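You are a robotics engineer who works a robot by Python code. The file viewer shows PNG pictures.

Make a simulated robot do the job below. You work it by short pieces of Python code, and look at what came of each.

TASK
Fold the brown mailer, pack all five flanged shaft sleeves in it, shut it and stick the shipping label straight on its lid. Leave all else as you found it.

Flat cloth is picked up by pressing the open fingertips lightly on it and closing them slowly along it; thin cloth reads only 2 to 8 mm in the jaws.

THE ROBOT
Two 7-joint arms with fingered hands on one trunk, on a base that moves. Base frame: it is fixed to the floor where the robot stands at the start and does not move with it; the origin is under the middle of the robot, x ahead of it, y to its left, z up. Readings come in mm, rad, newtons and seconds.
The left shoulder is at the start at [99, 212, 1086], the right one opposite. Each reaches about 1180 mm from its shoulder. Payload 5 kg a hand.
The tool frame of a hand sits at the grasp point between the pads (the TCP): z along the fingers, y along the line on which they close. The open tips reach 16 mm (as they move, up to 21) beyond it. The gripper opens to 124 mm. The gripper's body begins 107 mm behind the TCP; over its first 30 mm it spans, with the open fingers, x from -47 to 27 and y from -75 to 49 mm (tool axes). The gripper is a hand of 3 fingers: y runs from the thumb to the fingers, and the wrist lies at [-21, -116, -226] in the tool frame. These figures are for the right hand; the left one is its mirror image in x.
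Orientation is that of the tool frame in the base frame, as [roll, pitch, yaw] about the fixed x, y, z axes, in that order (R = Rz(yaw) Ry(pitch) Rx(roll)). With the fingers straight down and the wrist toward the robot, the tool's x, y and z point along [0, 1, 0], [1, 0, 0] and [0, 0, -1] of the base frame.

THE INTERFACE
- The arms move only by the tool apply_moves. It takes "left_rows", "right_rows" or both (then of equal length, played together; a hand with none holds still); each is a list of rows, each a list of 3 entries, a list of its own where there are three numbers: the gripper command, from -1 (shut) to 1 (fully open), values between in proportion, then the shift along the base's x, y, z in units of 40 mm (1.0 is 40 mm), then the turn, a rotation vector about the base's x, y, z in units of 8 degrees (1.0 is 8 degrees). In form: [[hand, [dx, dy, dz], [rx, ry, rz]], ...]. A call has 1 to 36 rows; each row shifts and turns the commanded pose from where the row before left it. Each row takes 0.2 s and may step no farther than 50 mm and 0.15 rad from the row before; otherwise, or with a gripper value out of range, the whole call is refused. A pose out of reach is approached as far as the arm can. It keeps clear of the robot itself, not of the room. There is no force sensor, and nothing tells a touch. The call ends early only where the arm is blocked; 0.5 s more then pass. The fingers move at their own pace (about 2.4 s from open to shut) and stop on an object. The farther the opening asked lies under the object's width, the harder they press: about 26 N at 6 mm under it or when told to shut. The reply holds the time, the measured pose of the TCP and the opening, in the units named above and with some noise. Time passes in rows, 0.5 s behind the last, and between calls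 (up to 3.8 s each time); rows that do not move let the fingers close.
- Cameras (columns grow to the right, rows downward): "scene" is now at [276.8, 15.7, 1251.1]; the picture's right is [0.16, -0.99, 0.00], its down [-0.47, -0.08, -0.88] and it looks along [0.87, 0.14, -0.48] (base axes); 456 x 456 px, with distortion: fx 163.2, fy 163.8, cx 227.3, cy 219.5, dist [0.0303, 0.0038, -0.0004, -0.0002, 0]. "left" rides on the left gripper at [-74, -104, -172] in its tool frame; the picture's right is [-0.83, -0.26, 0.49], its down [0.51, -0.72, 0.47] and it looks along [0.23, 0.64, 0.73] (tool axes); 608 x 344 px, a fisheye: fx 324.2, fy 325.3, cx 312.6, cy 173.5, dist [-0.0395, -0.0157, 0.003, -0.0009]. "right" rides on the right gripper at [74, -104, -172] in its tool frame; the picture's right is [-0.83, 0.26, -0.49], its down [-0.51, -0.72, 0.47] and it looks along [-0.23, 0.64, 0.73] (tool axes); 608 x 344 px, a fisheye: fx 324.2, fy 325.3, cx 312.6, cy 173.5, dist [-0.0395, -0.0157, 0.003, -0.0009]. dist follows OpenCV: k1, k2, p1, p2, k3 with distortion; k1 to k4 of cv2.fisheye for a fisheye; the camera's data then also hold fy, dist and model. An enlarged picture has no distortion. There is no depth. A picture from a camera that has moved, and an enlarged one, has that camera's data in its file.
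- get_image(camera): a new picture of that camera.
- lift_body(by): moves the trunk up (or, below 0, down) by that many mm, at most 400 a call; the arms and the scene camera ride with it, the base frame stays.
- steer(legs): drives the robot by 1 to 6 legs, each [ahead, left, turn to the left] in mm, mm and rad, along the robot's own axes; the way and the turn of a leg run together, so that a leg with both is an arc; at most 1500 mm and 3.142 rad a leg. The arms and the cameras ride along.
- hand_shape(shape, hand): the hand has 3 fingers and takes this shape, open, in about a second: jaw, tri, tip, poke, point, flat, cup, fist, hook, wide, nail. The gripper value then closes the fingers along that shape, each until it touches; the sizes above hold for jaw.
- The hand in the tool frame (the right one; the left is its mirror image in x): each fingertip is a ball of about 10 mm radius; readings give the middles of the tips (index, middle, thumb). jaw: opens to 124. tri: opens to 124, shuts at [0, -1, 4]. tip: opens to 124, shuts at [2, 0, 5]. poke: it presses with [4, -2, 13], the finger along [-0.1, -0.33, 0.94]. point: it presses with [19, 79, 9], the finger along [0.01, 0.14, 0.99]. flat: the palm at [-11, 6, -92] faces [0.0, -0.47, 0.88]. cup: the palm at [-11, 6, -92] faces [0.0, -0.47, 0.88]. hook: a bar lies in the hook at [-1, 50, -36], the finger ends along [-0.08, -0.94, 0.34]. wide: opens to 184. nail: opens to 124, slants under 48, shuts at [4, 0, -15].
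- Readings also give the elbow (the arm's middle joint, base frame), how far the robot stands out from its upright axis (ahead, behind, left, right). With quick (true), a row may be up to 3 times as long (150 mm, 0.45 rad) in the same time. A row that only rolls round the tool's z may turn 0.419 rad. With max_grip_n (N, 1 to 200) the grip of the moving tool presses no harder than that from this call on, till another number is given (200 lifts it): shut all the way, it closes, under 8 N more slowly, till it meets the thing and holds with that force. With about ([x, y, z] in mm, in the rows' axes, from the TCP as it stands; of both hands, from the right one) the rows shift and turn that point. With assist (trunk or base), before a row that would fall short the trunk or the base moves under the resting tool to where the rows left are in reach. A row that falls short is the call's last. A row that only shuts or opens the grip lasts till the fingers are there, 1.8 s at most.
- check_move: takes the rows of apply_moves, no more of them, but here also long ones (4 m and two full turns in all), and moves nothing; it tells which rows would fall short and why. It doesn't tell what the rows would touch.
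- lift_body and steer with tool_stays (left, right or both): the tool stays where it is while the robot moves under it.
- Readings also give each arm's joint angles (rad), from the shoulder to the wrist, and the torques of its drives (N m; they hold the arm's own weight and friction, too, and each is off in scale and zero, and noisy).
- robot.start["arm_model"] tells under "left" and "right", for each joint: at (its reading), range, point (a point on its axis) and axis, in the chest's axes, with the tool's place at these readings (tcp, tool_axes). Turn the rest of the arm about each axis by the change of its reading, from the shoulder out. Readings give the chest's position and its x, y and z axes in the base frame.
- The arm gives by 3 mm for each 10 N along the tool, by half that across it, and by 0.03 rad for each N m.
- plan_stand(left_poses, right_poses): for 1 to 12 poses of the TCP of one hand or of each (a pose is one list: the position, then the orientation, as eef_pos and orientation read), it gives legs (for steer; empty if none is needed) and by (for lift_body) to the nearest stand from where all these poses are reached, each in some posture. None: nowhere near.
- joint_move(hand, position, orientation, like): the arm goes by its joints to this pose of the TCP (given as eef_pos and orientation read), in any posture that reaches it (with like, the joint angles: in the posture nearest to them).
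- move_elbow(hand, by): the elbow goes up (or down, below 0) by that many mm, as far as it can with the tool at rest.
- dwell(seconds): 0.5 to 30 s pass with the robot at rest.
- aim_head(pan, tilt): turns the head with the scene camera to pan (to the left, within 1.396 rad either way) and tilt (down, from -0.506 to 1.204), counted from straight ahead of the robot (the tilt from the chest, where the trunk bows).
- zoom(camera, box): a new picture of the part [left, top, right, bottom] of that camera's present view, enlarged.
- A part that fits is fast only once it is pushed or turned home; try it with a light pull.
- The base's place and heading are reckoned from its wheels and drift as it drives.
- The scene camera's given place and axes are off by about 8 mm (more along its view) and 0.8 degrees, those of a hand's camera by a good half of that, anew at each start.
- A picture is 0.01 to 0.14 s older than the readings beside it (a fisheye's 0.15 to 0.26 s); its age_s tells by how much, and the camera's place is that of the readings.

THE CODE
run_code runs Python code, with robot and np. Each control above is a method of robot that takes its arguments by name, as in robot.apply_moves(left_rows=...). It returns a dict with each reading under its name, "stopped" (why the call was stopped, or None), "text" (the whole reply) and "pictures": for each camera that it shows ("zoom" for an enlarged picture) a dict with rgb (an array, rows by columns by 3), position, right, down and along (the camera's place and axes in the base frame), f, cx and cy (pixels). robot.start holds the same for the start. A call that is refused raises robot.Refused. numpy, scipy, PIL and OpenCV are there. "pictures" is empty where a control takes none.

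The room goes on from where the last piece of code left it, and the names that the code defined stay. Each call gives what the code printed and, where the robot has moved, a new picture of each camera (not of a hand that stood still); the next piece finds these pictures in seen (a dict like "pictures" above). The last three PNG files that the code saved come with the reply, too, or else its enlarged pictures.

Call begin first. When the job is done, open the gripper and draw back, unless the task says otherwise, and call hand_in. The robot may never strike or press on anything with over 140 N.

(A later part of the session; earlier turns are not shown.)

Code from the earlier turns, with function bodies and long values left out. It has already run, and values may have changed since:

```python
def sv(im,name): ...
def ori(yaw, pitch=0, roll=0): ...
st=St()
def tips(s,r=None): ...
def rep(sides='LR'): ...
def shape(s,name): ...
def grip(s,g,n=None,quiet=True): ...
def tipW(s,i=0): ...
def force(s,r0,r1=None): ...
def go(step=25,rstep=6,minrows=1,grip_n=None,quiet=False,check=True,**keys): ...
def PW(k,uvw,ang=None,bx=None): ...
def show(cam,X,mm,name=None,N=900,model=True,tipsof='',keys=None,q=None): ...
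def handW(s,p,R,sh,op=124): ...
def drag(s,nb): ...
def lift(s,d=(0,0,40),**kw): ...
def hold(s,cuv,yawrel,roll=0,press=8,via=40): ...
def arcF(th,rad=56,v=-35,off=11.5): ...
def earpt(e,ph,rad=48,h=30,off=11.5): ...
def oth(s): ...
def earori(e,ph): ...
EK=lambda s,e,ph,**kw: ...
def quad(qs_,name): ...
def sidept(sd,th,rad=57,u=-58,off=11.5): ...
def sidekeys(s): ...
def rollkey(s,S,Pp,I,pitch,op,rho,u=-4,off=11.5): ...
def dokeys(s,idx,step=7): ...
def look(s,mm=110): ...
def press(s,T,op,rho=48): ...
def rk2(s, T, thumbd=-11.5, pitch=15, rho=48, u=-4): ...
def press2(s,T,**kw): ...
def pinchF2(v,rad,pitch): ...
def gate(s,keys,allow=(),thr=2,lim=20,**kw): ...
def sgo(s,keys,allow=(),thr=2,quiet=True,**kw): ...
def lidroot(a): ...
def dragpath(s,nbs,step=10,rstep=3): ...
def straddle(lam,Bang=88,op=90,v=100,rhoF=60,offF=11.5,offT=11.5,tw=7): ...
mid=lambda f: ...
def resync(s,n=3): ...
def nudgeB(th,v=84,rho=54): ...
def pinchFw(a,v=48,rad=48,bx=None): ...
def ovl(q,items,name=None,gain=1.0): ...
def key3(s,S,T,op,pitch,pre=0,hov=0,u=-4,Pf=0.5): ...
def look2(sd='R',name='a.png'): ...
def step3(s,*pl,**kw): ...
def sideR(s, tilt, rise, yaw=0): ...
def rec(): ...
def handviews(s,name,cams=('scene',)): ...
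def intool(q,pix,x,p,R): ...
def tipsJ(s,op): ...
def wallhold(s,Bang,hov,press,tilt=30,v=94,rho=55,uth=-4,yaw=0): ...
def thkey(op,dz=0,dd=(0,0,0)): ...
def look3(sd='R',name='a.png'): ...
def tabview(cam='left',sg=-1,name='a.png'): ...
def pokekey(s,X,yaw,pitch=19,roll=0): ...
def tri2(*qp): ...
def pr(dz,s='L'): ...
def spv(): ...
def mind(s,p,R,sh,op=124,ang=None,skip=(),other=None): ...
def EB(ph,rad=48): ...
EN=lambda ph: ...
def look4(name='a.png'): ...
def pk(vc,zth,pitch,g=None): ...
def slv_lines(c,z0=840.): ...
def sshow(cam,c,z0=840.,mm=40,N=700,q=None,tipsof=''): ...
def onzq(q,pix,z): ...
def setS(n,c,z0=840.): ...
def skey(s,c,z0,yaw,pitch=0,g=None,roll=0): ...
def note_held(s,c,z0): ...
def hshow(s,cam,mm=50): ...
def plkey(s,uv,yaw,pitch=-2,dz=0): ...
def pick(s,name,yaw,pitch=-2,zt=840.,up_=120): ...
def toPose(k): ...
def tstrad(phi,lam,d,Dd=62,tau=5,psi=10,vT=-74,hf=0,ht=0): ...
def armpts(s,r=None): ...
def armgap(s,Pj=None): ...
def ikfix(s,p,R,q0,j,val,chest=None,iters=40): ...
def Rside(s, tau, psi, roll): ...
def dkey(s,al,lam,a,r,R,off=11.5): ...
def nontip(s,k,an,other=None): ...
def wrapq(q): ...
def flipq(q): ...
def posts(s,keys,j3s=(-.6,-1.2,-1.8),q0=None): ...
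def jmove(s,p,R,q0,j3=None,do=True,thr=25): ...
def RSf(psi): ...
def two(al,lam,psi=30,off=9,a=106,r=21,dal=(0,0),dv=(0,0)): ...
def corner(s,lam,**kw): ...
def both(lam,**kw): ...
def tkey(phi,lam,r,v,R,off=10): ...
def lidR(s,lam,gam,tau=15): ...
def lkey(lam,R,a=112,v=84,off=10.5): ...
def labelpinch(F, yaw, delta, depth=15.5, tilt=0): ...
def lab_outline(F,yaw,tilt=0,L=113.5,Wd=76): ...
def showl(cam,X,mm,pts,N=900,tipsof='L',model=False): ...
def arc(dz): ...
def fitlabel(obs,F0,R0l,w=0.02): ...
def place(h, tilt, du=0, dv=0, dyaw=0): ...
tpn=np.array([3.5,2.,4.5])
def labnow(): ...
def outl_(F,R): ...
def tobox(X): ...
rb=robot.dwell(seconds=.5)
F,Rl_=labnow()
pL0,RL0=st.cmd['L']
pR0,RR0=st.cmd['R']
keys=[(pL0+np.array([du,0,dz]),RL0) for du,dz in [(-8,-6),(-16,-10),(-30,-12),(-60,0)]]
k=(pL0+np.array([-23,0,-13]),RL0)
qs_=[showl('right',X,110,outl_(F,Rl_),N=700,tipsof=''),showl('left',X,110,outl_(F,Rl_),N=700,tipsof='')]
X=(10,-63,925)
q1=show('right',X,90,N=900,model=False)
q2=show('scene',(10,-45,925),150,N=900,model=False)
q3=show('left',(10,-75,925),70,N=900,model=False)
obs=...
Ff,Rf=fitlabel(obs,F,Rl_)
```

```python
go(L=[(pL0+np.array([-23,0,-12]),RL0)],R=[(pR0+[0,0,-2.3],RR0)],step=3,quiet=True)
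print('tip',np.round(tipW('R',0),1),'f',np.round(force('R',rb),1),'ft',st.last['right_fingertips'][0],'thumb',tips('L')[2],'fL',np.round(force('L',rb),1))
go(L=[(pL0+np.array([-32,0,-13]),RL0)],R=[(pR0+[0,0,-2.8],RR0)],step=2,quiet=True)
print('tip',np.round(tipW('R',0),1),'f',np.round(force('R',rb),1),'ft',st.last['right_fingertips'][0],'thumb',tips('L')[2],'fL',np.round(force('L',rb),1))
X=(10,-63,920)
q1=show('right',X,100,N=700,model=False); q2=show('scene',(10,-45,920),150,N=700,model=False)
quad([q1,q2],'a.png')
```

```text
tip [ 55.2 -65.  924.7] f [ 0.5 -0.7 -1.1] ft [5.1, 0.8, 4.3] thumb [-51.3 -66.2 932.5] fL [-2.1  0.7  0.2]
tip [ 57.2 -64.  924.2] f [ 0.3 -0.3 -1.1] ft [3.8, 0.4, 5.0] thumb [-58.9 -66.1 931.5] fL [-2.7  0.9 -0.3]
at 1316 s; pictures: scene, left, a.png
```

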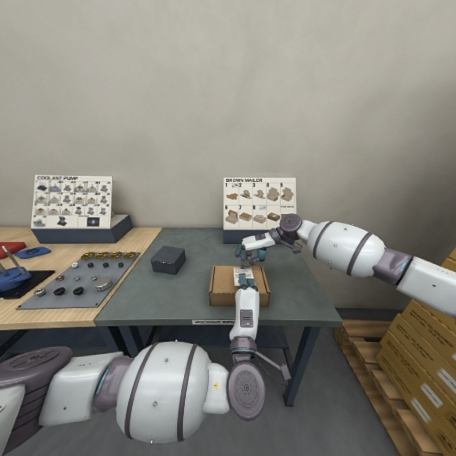

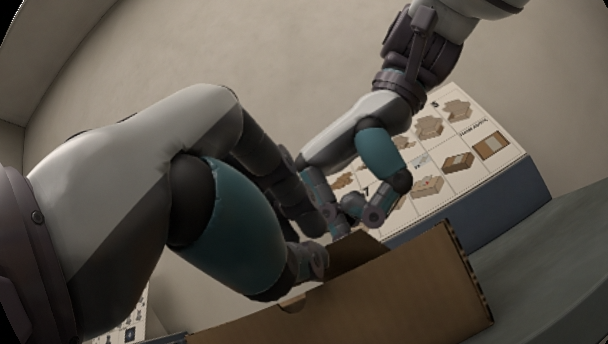

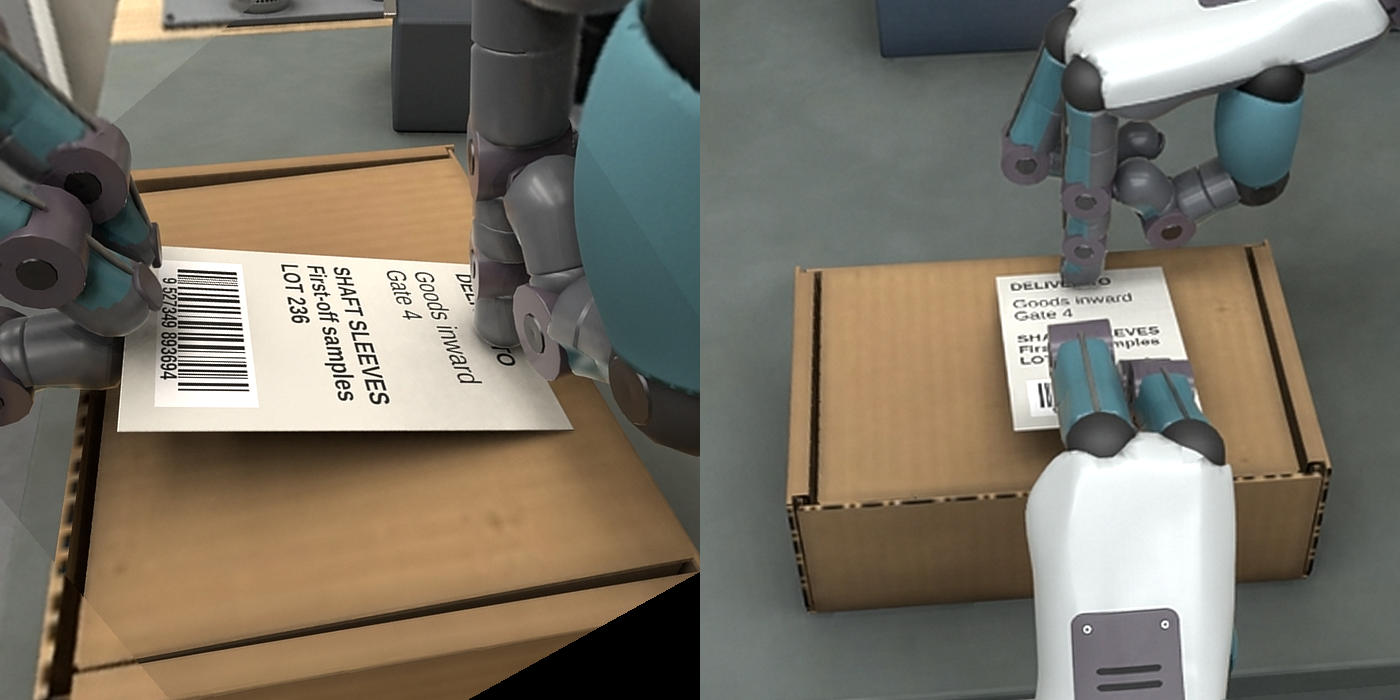

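```python
go(L=[(pL0+np.array([-42,0,-13]),RL0)],R=[(pR0+[0,0,-4.0],RR0)],step=1.5,quiet=True)
print('tip',np.round(tipW('R',0),1),'f',np.round(force('R',rb),1),'ft',st.last['right_fingertips'][0],'thumb',tips('L')[2],'fL',np.round(force('L',rb),1))
q1=show('right',X,100,N=700,model=False); q2=show('scene',(10,-45,920),150,N=700,model=False)
quad([q1,q2],'a.png')
```

```text
tip [ 57.1 -62.7 925.2] f [ 0.5  1.2 -2.4] ft [4.3, 1.8, 3.9] thumb [-69.1 -64.9 930.9] fL [-3.5  0.3 -0.6]
at 1319 s; pictures: scene, left, a.png
```

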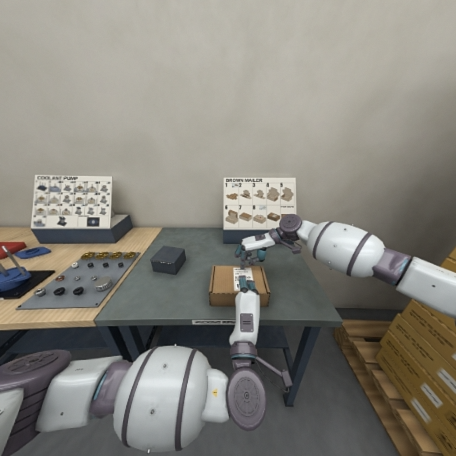

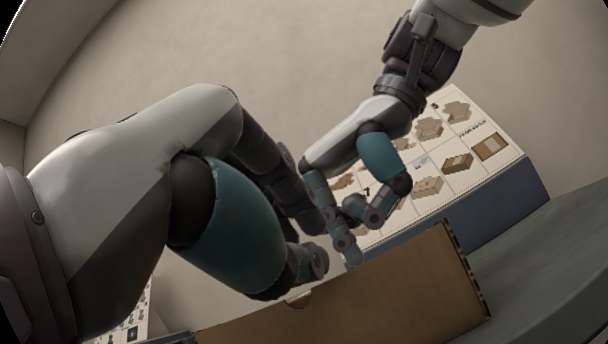

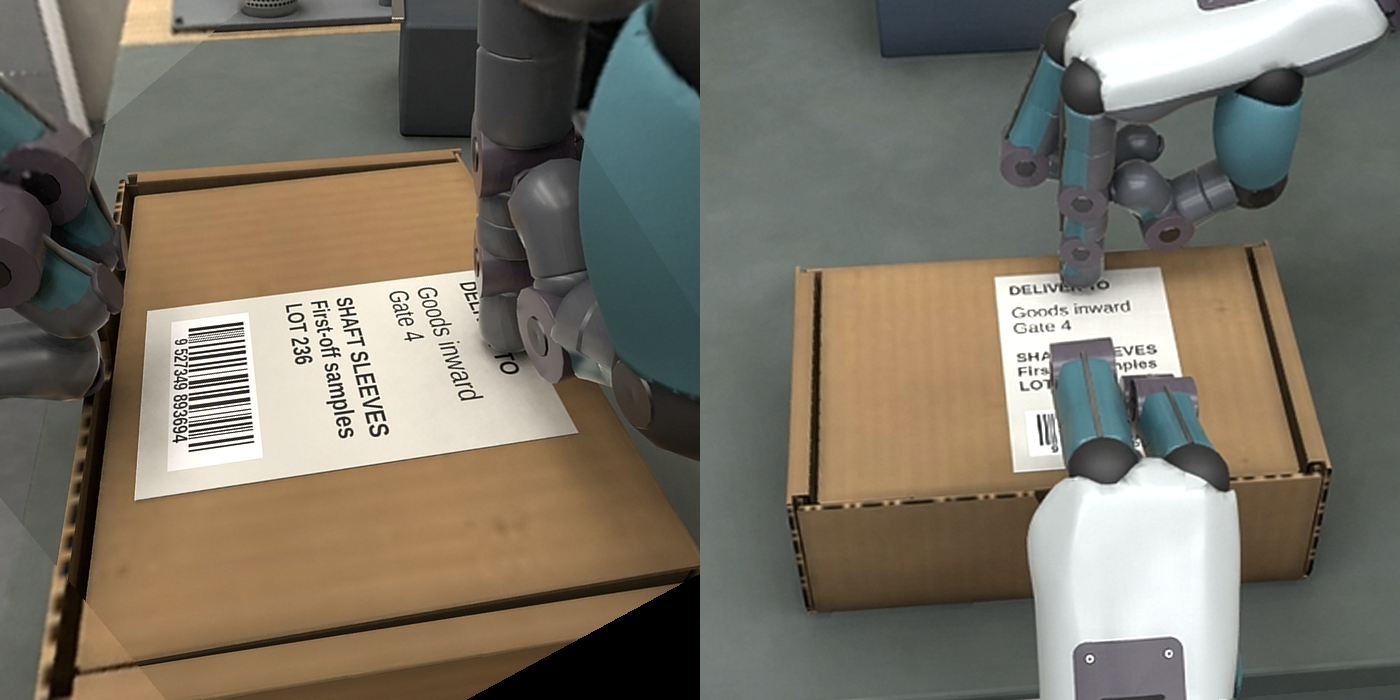

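```python
p,R=st.cmd['L']
sgo('L',[(p+[-25,0,15],R),(p+[-60,20,40],R)],step=12)
print('tip',np.round(tipW('R',0),1),'f',np.round(force('R',rb),1))
q1=show('right',(8,-63,915),100,N=900,model=False); q2=show('scene',(8,-45,915),135,N=900,model=False)
sv(q1['ov'],'a.png'); sv(q2['ov'],'b.png')
```

```text
L 8 close: F/th2:14@0
tip [ 55.3 -68.4 926.3] f [ 0.4 -1.2 -4.4]
at 1322 s; pictures: scene, left, a.png, b.png
```

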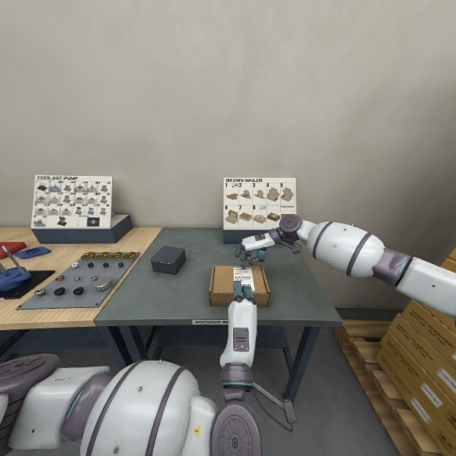

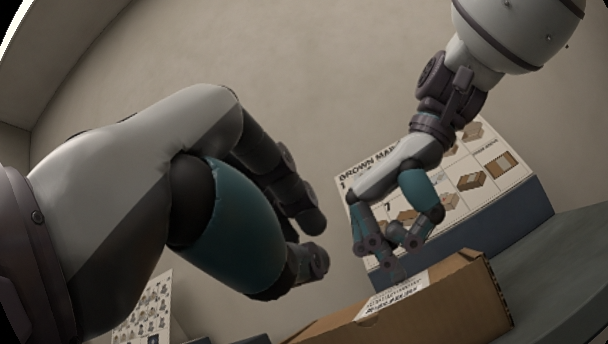

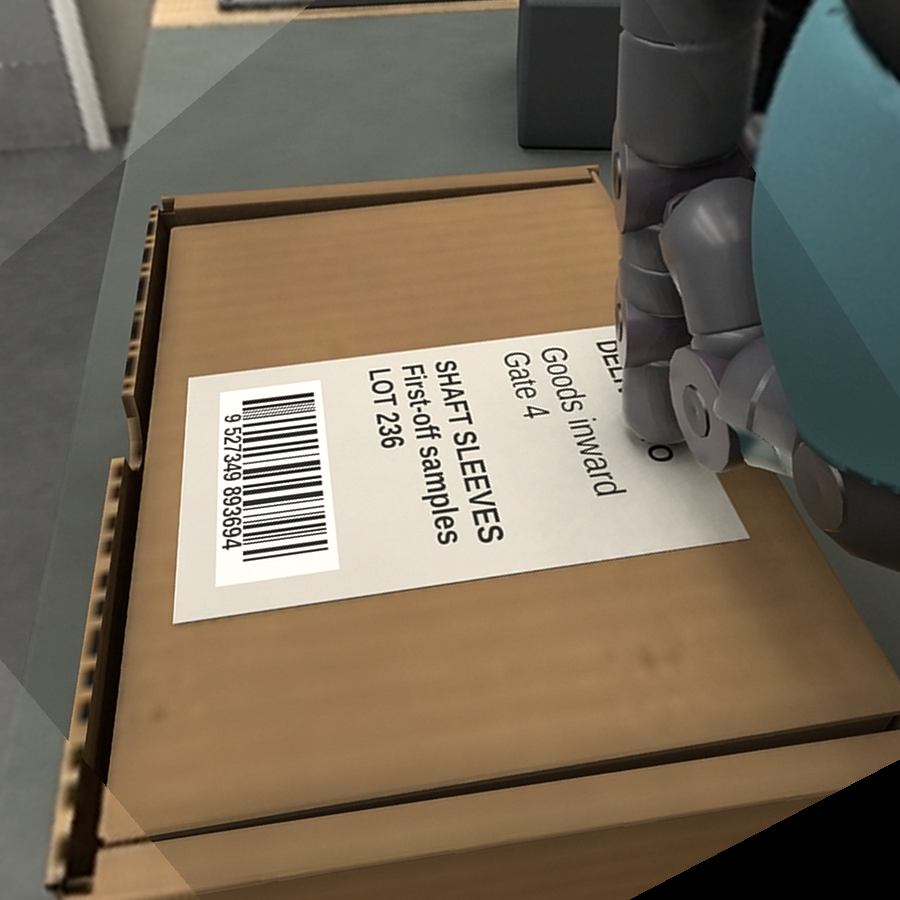

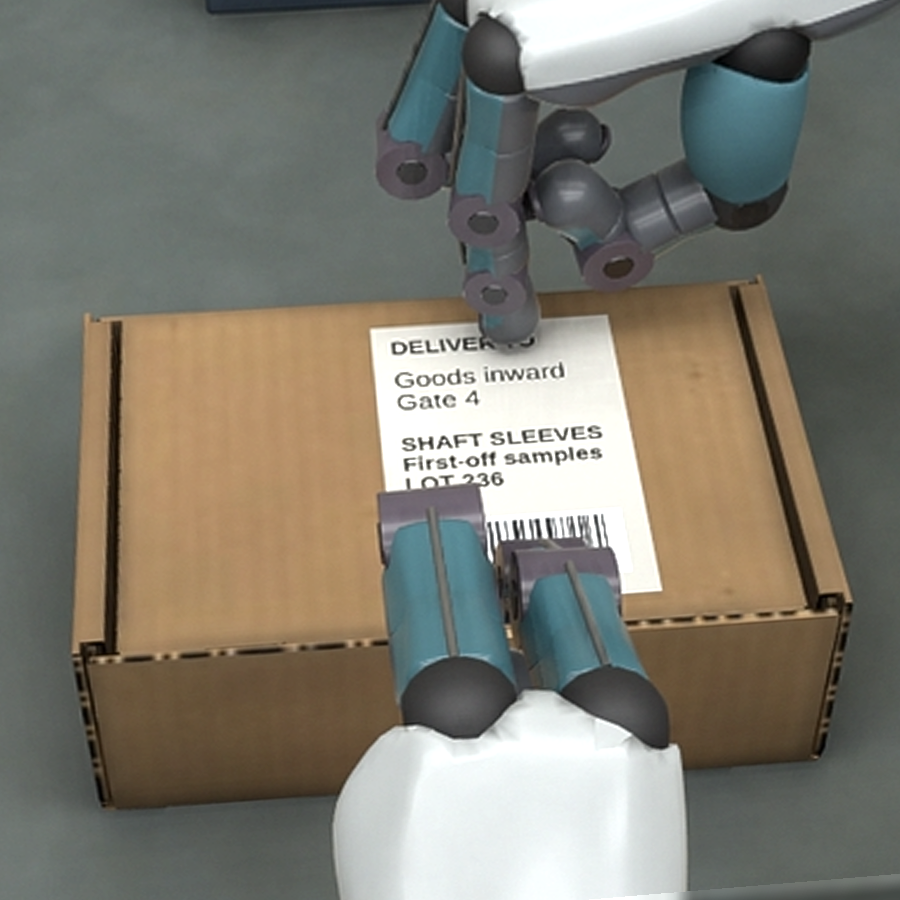

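```python
def onlid(q,pix):
    z=914.
    for i in range(4):
        X=onzq(q,pix,z); b=tobox(X); z=911.7+(b[0]+66)/(68+66)*(916.6-911.7)
    return b[:2]
def ang(a,b): d=b-a; return round(float((np.degrees(np.arctan2(d[1],d[0]))+45)%90-45),2)
r_={k:onlid(q1,v) for k,v in dict(FL=(188.5,378),FR=(173.5,624),BR=(749,538),Lm=(612,326.5),lidFL=(170.5,228),lidFR=(101,840),lidBL=(590,181)).items()}
s_={k:onlid(q2,v) for k,v in dict(BL=(370,329),BR=(608,315.5),FR=(661.5,591),Lm=(384,490),lidBL=(122,322),lidFL=(117,652),lidBR=(730,287),lidFR=(808,607),hL=(124,316),hR=(725,281)).items()}
print({k:np.round(v,1).tolist() for k,v in r_.items()}); print({k:np.round(v,1).tolist() for k,v in s_.items()})
print('right: front',ang(r_['FL'],r_['FR']),'lidfront',ang(r_['lidFL'],r_['lidFR']),'side',ang(r_['FR'],r_['BR']),ang(r_['FL'],r_['Lm']),'lid side',ang(r_['lidFL'],r_['lidBL']))
print('scene: rear',ang(s_['BL'],s_['BR']),'hinge',ang(s_['hL'],s_['hR']),'side',ang(s_['FR'],s_['BR']),ang(s_['Lm'],s_['BL']),'lid sides',ang(s_['lidFL'],s_['lidBL']),ang(s_['lidFR'],s_['lidBR']))
```

```text
{'FL': [-58.6, 19.9], 'FR': [-57.9, -56.2], 'BR': [55.7, -55.7], 'Lm': [49.1, 19.6], 'lidFL': [-67.6, 96.6], 'lidFR': [-66.7, -96.8], 'lidBL': [64.3, 97.5]}
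{'BL': [54.9, 19.4], 'BR': [54.9, -56.3], 'FR': [-57.5, -57.0], 'Lm': [-13.0, 19.3], 'lidBL': [64.3, 97.4], 'lidFL': [-66.9, 97.1], 'lidBR': [64.8, -97.1], 'lidFR': [-66.6, -97.5], 'hL': [66.9, 96.8], 'hR': [67.7, -96.0]}
right: front 0.57 lidfront 0.28 side 0.27 -0.13 lid side 0.38
scene: rear 0.04 hinge 0.22 side 0.36 0.08 lid sides 0.13 0.19
at 1322 s; pictures: none, as the robot has not moved
```

```python
lift('R',(0,0,12),step=6)
print(st.last['right_fingertips'])
RPr=ori(89.4,23,0)
def lidz(u): return 911.7+(u+66)/134*4.9
def presslab(u,v,Fmax=10,maxd=8,R=None,hold=0.6,verbose=True):
    R=RPr if R is None else R
    X=PW('base',(u,v,0)); X[2]=lidz(u)+10.3
    p0,R0_=st.cmd['R']
    sgo('R',[(X+[0,0,9]-R@tpn,R)],step=15,allow=('lid',))
    rb_=robot.dwell(seconds=.5); st.last=rb_
    go(R=[(X+[0,0,0]-R@tpn,R)],step=5,quiet=True); out=[]
    d=0
    while True:
        f=force('R',rb_); out.append('%.1f:%.1fN z%.1f y%.1f'%(d,-f[2],tipW('R',0)[2],st.last['right_fingertips'][0][1]))
        if -f[2]>=Fmax or d>=maxd or st.last['right_fingertips'][0][1]<-8: break
        lift('R',(0,0,-1.5)); d+=1.5
    st.last=robot.dwell(seconds=hold); f=force('R',rb_); t=tobox(tipW('R',0))
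    print((u,v),'|',' '.join(out),'| held',np.round(f,1),'at',np.round(t,1))
    go(R=[(X+[0,0,9]-R@tpn,R)],step=8,quiet=True)
presslab(-1.3,-18.3)
q1=show('right',(8,-63,915),100,N=700,model=False); q2=show('scene',(8,-45,915),135,N=700,model=False)
quad([q1,q2],'a.png')
```

```text
[[5.5, 1.0, 3.5], [-12.8, -3.8, -55.9], [7.4, -4.3, -49.5]]
R 6 close: lid/ix2:11@1
(-1.3, -18.3) | 0.0:-0.6N z923.6 y1.0 1.5:0.9N z923.4 y1.0 3.0:2.9N z923.1 y2.1 4.5:6.0N z923.0 y2.1 6.0:7.9N z920.6 y0.6 7.5:10.4N z920.1 y0.6 | held [ -0.2   0.7 -10.1] at [ -2.2 -18.8  78.4]
at 1331 s; pictures: scene, right, a.png
```

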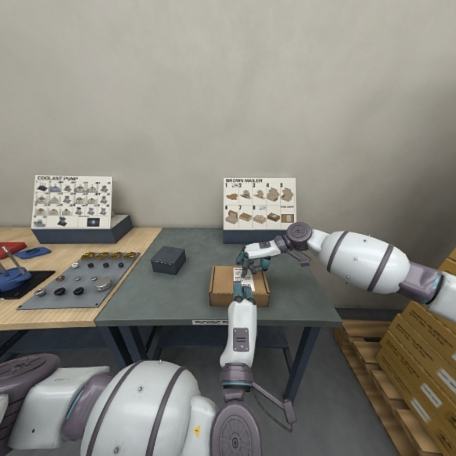

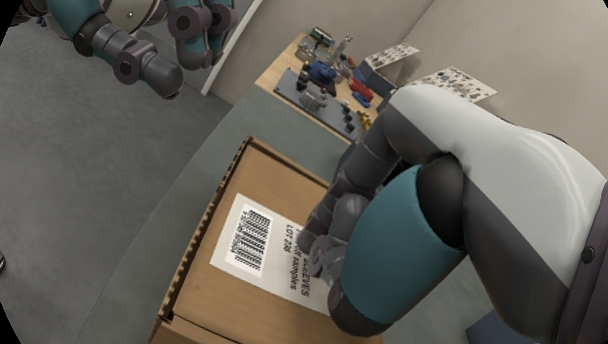

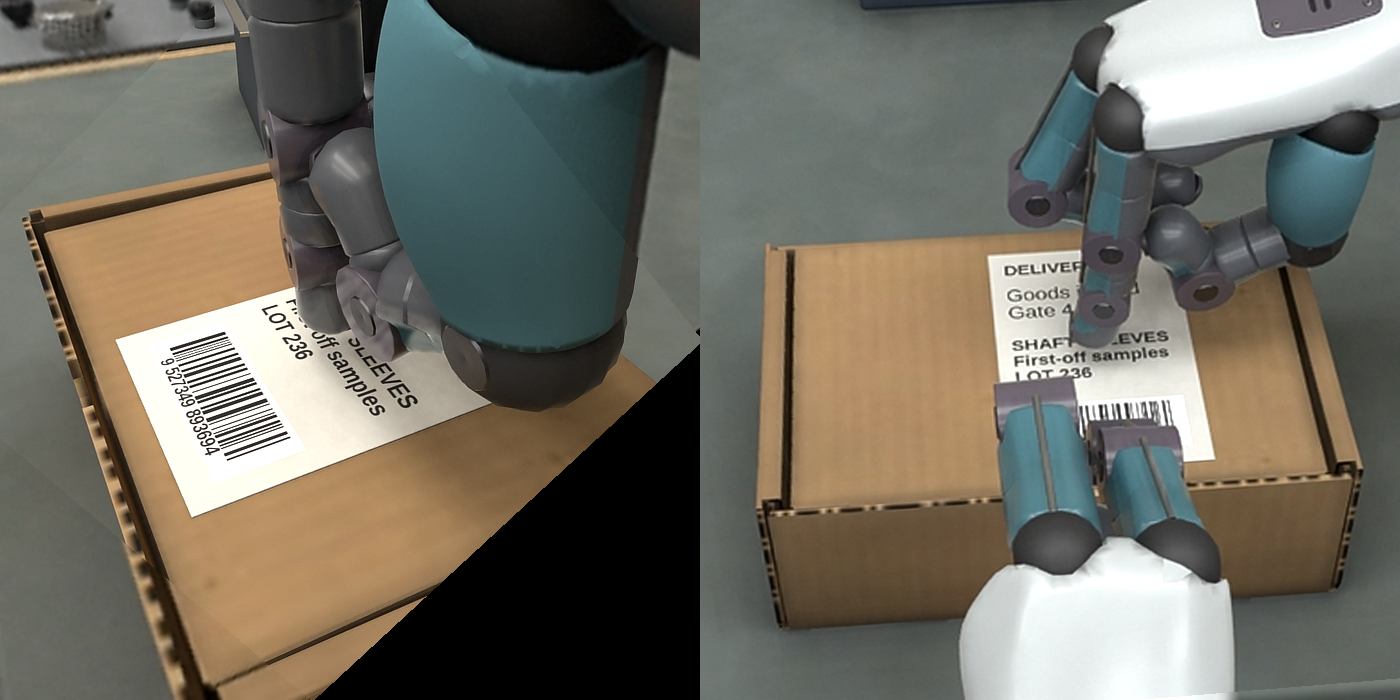

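```python
p,R=st.cmd['L']
sgo('L',[(p+[-20,90,40],R)],step=20)
print(armgap('L'),armgap('R'))
for u,v in [(42,7),(42,-44),(-44,-44),(-44,7)]:
    presslab(u,v,Fmax=9,maxd=9)
q1=show('right',(8,-63,915),100,N=700,model=False); q2=show('scene',(8,-45,915),135,N=700,model=False)
quad([q1,q2],'a.png')
```

```text
L 11 close: 
(206, 'table') (174, 'table')
R 6 close: lid/ix2:10@0
(42, 7) | 0.0:-1.0N z925.1 y0.6 1.5:-0.3N z923.0 y0.6 3.0:1.8N z923.7 y0.6 4.5:3.7N z923.3 y0.7 6.0:6.2N z922.7 y1.1 7.5:8.7N z922.5 y0.8 9.0:11.0N z923.2 y1.9 | held [  0.2   4.  -12.1] at [39.9  8.  84.5]
R 6 close: lid/ix2:10@0
(42, -44) | 0.0:-0.2N z926.8 y1.6 1.5:0.5N z925.1 y1.6 3.0:1.1N z924.7 y1.6 4.5:3.5N z924.5 y1.6 6.0:6.4N z924.3 y1.6 7.5:8.9N z924.2 y1.6 9.0:10.3N z923.0 y1.6 | held [ -0.1   0.9 -10.2] at [ 41.4 -44.2  81.3]
R 9 close: lid/ix2:9@0 T/ix2:17@8 F/ix2:20@8
(-44, -44) | 0.0:0.8N z921.5 y1.2 1.5:0.3N z920.9 y1.2 3.0:2.7N z920.8 y1.2 4.5:6.4N z922.3 y3.2 6.0:7.7N z921.2 y2.2 7.5:9.4N z920.9 y2.0 | held [ -0.   -1.7 -11.1] at [-45.5 -42.1  78.5]
R 6 close: lid/ix2:11@0 T/ix2:18@0
(-44, 7) | 0.0:-0.9N z921.7 y0.7 1.5:0.3N z920.7 y0.7 3.0:2.9N z920.3 y2.3 4.5:3.8N z920.3 y2.3 6.0:8.1N z921.1 y2.3 7.5:8.5N z920.6 y2.3 9.0:11.4N z919.1 y2.3 | held [ -0.5  -1.  -11.2] at [-45.8   8.   77.7]
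at 1361 s; pictures: scene, right, left, a.png
```

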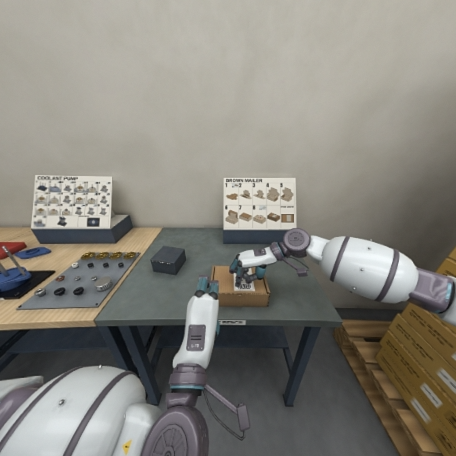

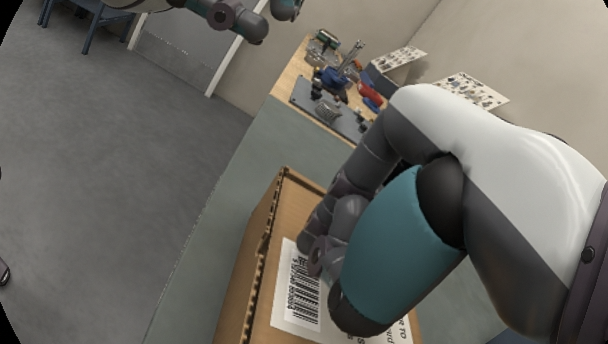

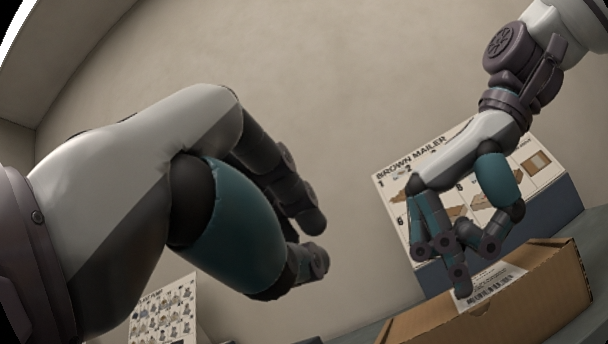

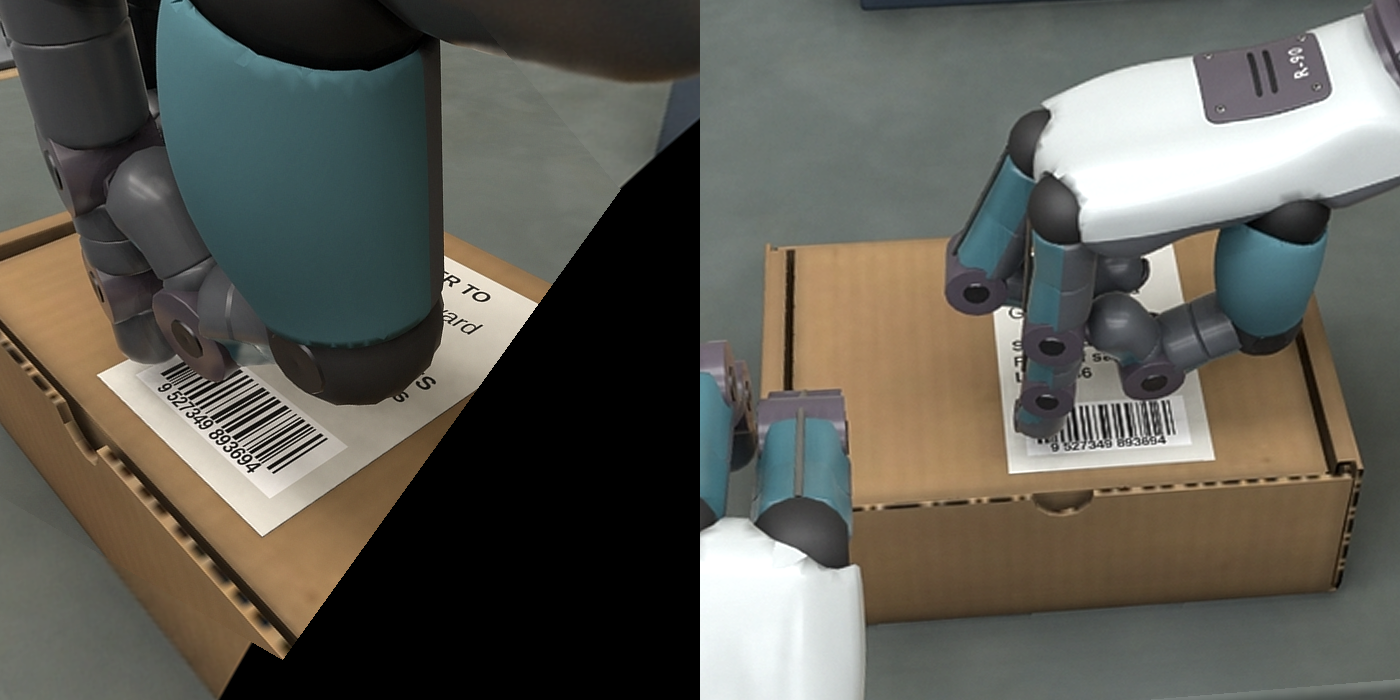

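```python
for u,v in [(-44,-18.3),(-22,-18.3),(-1,-44),(-1,7),(21,-18.3),(43,-18.3)]:
    presslab(u,v,Fmax=10,maxd=10)
lift('R',(0,0,25),step=12)
q1=show('right',(8,-63,915),100,N=700,model=False); q2=show('scene',(8,-45,915),135,N=700,model=False)
quad([q1,q2],'a.png')
```

```text
R 3 close: lid/ix2:10@0 T/ix2:18@0 F/ix2:20@1
(-44, -18.3) | 0.0:0.1N z923.9 y2.1 1.5:0.3N z921.6 y2.1 3.0:3.1N z921.2 y1.8 4.5:4.7N z921.2 y1.8 6.0:8.2N z921.0 y1.8 7.5:10.8N z921.9 y2.6 | held [ -0.9  -0.4 -10.1] at [-45.5 -21.6  79.3]
R 3 close: lid/ix2:12@0
(-22, -18.3) | 0.0:-0.3N z924.0 y2.7 1.5:-0.2N z924.3 y2.7 3.0:1.0N z921.5 y0.9 4.5:3.4N z921.1 y0.9 6.0:5.1N z921.3 y0.9 7.5:9.5N z921.5 y1.7 9.0:12.5N z921.3 y1.7 | held [  0.3  -1.  -13.1] at [-22.9 -19.3  79.9]
R 4 close: lid/ix2:11@0
(-1, -44) | 0.0:0.3N z925.5 y1.1 1.5:1.1N z922.9 y1.1 3.0:0.9N z922.1 y1.2 4.5:4.2N z921.3 y0.5 6.0:5.9N z922.2 y0.8 7.5:8.7N z922.3 y0.8 9.0:12.5N z922.7 y2.1 | held [ -1.    2.  -11.9] at [ -4.3 -44.4  80.2]
R 6 close: lid/ix2:10@0
(-1, 7) | 0.0:-0.3N z923.6 y1.3 1.5:-0.0N z921.9 y1.3 3.0:1.6N z921.1 y1.3 4.5:6.4N z922.7 y1.8 6.0:6.9N z921.4 y0.8 7.5:10.0N z921.4 y0.8 | held [ -0.6   0.9 -10.1] at [-2.3  6.6 79.7]
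R 4 close: lid/ix2:10@0
(21, -18.3) | 0.0:-0.8N z925.4 y0.9 1.5:-0.3N z923.5 y0.9 3.0:3.5N z923.2 y0.9 4.5:4.4N z923.0 y1.2 6.0:6.6N z923.0 y2.3 7.5:10.6N z922.9 y2.3 | held [ 0.6  0.5 -9.2] at [ 19.5 -19.   81.4]
R 3 close: lid/ix2:10@0
(43, -18.3) | 0.0:0.2N z926.0 y1.5 1.5:0.2N z925.3 y1.5 3.0:2.3N z924.9 y1.5 4.5:3.4N z923.8 y0.7 6.0:6.0N z922.5 y0.7 7.5:9.6N z922.4 y0.7 9.0:10.9N z922.3 y0.7 | held [  0.4   1.  -12.2] at [ 42.1 -19.1  82.7]
at 1402 s; pictures: scene, right, a.png
```

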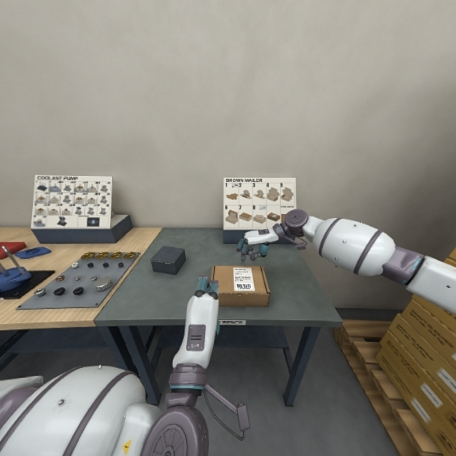

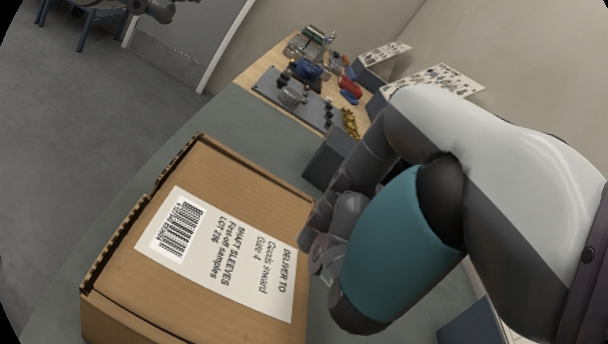

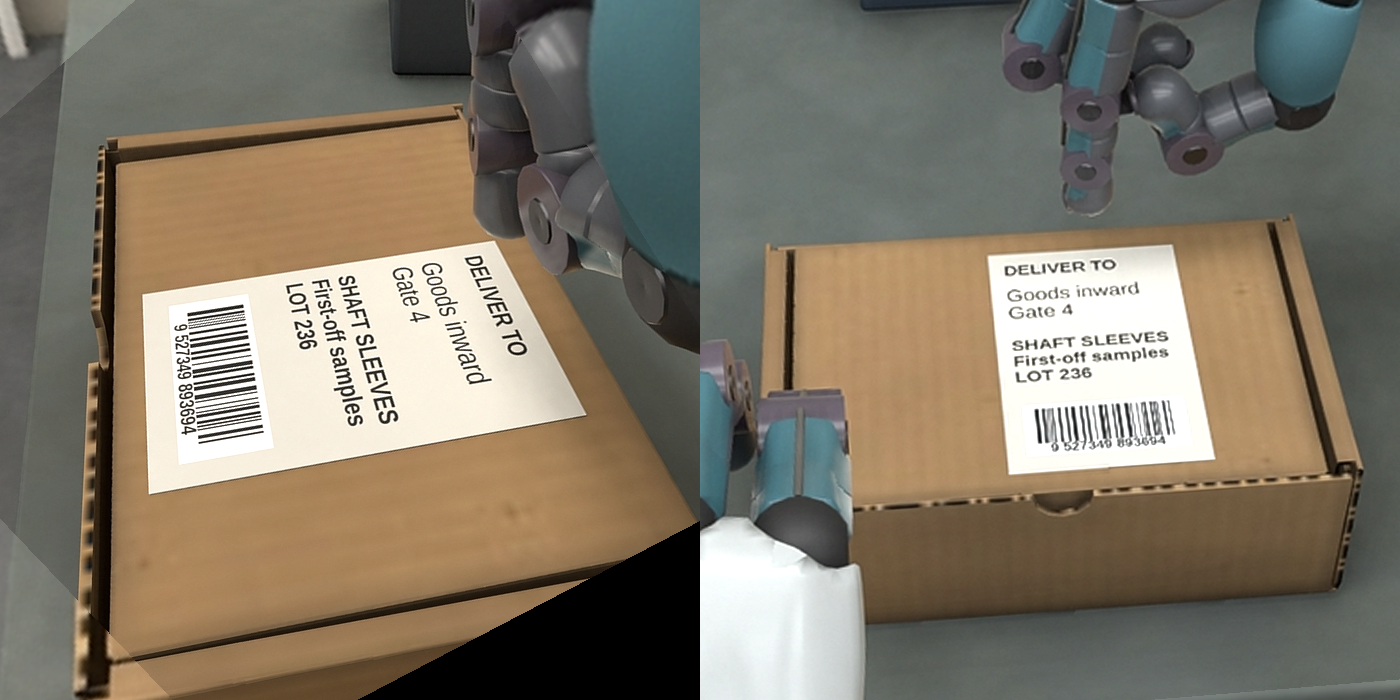

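```python
qa=show('scene',(8,-45,915),135,N=900,model=False)
X=PW('base',(-1.3,-12,0)); X[2]=lidz(-1.3)+10.3
sgo('R',[(X+[0,0,9]-RPr@tpn,RPr)],step=15,allow=('lid',)); rb_=robot.dwell(seconds=.5); st.last=rb_
go(R=[(X+[0,0,-4.5]-RPr@tpn,RPr)],step=4,quiet=True); print(np.round(force('R',rb_),1),np.round(tobox(tipW('R',0)),1))
for i in range(4):
    lift('R',(0,-3,0),step=1.5); print(np.round(force('R',rb_),1),np.round(tobox(tipW('R',0)),1))
lift('R',(0,0,15),step=8); p,R=st.cmd['R']; sgo('R',[(p+[20,-60,50],R)],step=20)
qb=show('scene',(8,-45,915),135,N=900,model=False)
sv(qa['ov'],'a.png'); sv(qb['ov'],'b.png')
```

```text
R 6 close: lid/ix2:11@5
[ 0.9  0.8 -6.6] [ -1.7 -12.5  80.6]
[ 0.9 -3.6 -4.6] [ -3.  -13.2  82.7]
[ 0.1 -3.3 -6.7] [ -3.9 -24.   81.6]
[ 1.5 -1.9 -3.8] [ -6.1 -32.6  81.8]
[ 2.7 -1.8 -5.9] [ -3.9 -36.   83.9]
R 9 close: lid/ix2:18@0
at 1411 s; pictures: scene, right, a.png, b.png
```

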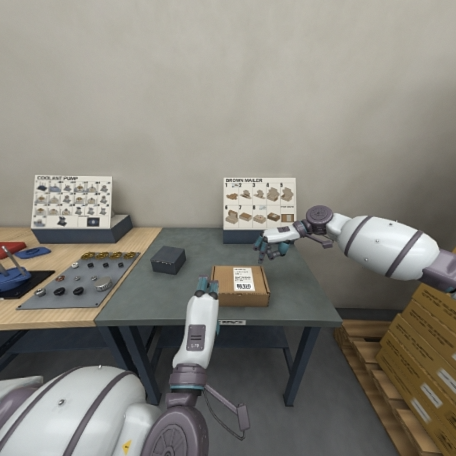

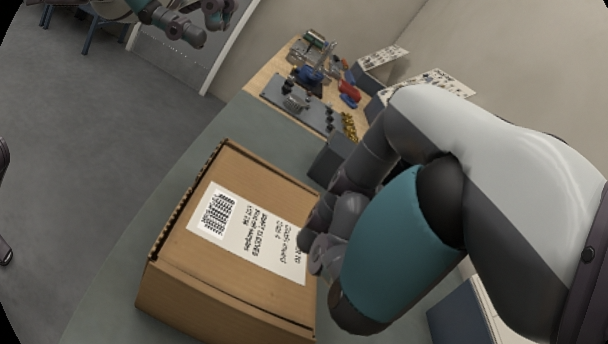

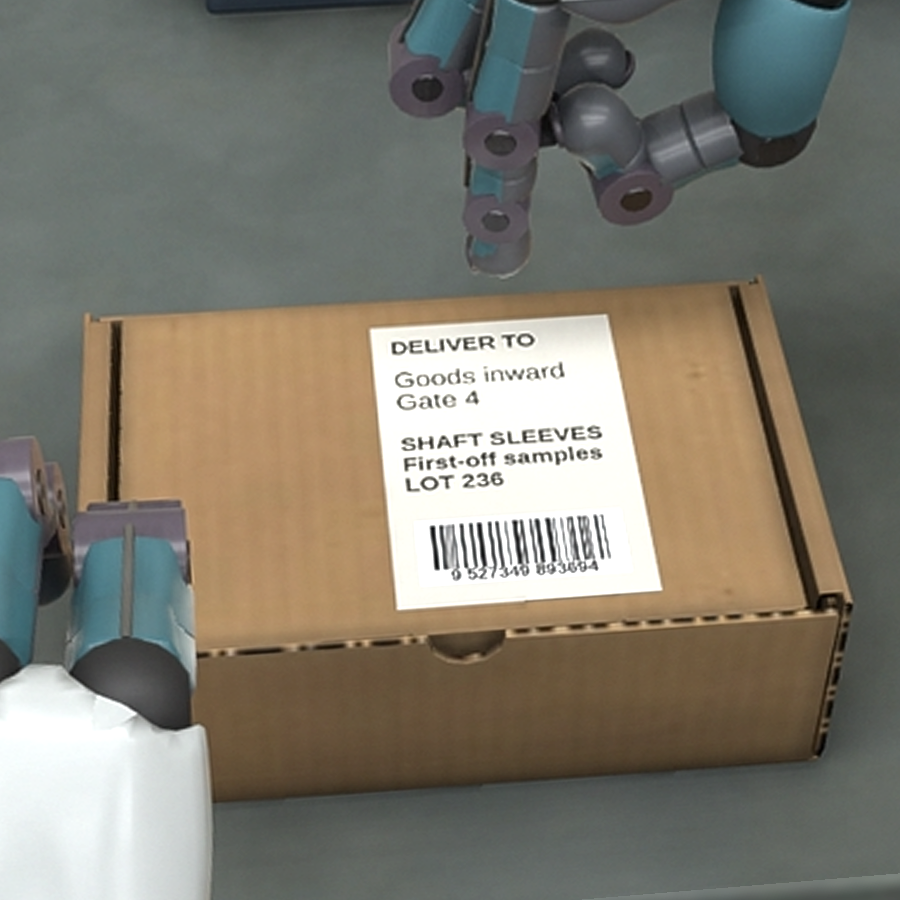

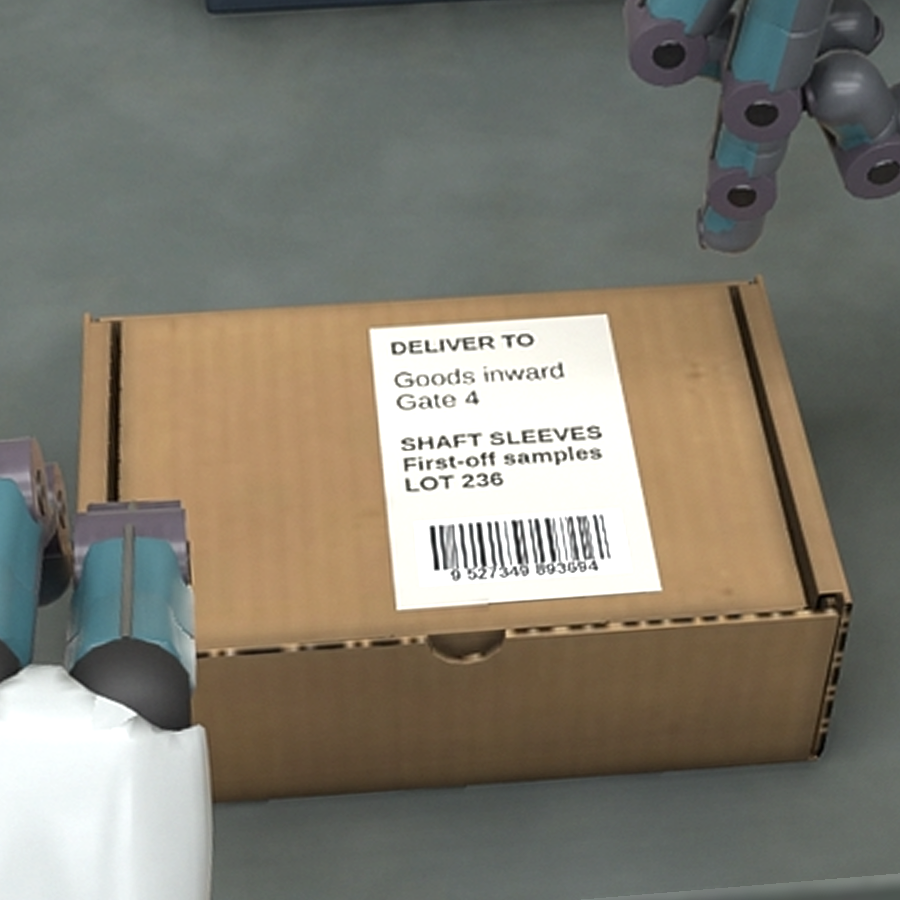

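```python
p,R=st.cmd['R']; sgo('R',[(p+[-40,-120,50],R)],step=25); print(armgap('R'))
z=robot.zoom(camera='scene',box=[220,165,300,245]); sv(z['pictures']['zoom']['rgb'],'a.png')
z=robot.zoom(camera='scene',box=[140,160,350,370]); sv(z['pictures']['zoom']['rgb'],'b.png')
```

```text
R 14 close: 
(277, 'table')
at 1413 s; pictures: scene, right, a.png, b.png
```

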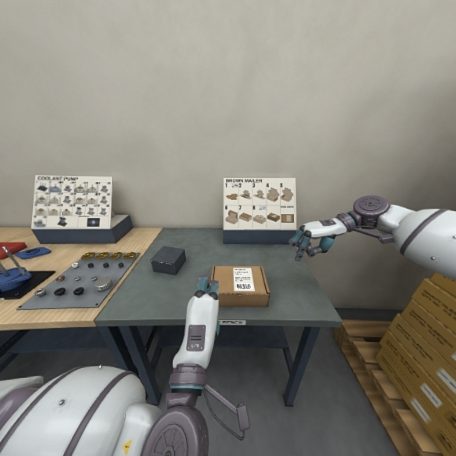

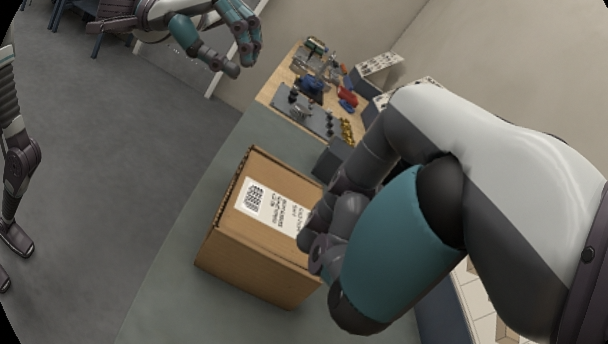

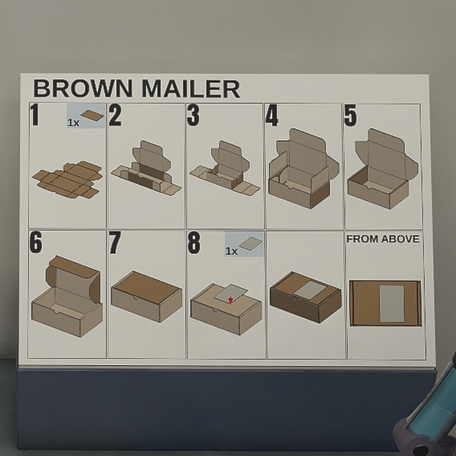

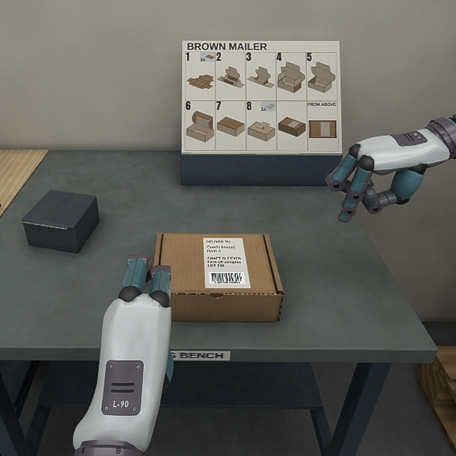

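```python
p,R=st.cmd['L']; print(p,st.cmd['R'][0])
try:
    sgo('L',[(p+[-30,110,60],R)],step=25)
except Exception as e: print(e)
print(armgap('L'))
p,R=st.cmd['R']
try:
    sgo('R',[(p+[-110,-30,30],R)],step=25)
except Exception as e: print(e)
print(armgap('R'))
shape('R','jaw'); grip('L',1.,200)
st.last=robot.dwell(seconds=10); rep()
q2=show('scene',(8,-45,900),160,N=900,model=False); sv(q2['ov'],'a.png')
sv(np.hstack([robot.start['pictures']['scene']['rgb'],robot.get_image(camera='scene')['pictures']['scene']['rgb']]),'b.png')
```

```text
[-149.    44.4 1024.6] [ -10.5 -251.2 1038.2]
L 13 close: 
CHECK 0 6 left hand would fall short: row 2, 3, 4, 5, 6 (row 2: joint 4 at its end (1 is at the shoulder); short by 13.0 mm and 0.0 rad; the last pose is in reach with the trunk moved by 100.0 mm; with assist the robot looks for a place from which the rows are in reach)
left fingertips at the last pose, as now bent (base frame): [[601.0, 91.0, 1094.0], [595.0, 113.0, 1095.0], [588.0, 96.0, 1071.0]]
unreachable
(206, 'table')
R 12 close: 
(334, 'table')
L jaw p [-145.7   44.6 1025.2] ypr [-1.2 69.1 -0.9] err [3.2 0.2 0.6] rerr [-0.2  0.1  0. ] open 118.9 elb [-363.8  512.3  995.5]
   q [1.38, 0.73, -1.64, 2.46, -1.0, -1.67, 1.49] tau [28.19, 5.41, 9.82, 11.02, -1.79, 0.45, 0.31]
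R jaw p [-120.4 -279.6 1065.4] ypr [89.4 23.  -0.1] err [ 0.1  1.6 -2.8] rerr [-0.  -0.1  0. ] open 117.0 elb [-498.7 -657.6 1194.5]
   q [1.71, 1.31, -1.17, 1.84, 2.45, -1.17, -1.21] tau [27.15, 12.11, 18.55, 1.38, 1.33, 0.59, 0.08]
at 1431 s; pictures: scene, right, left, a.png, b.png
```

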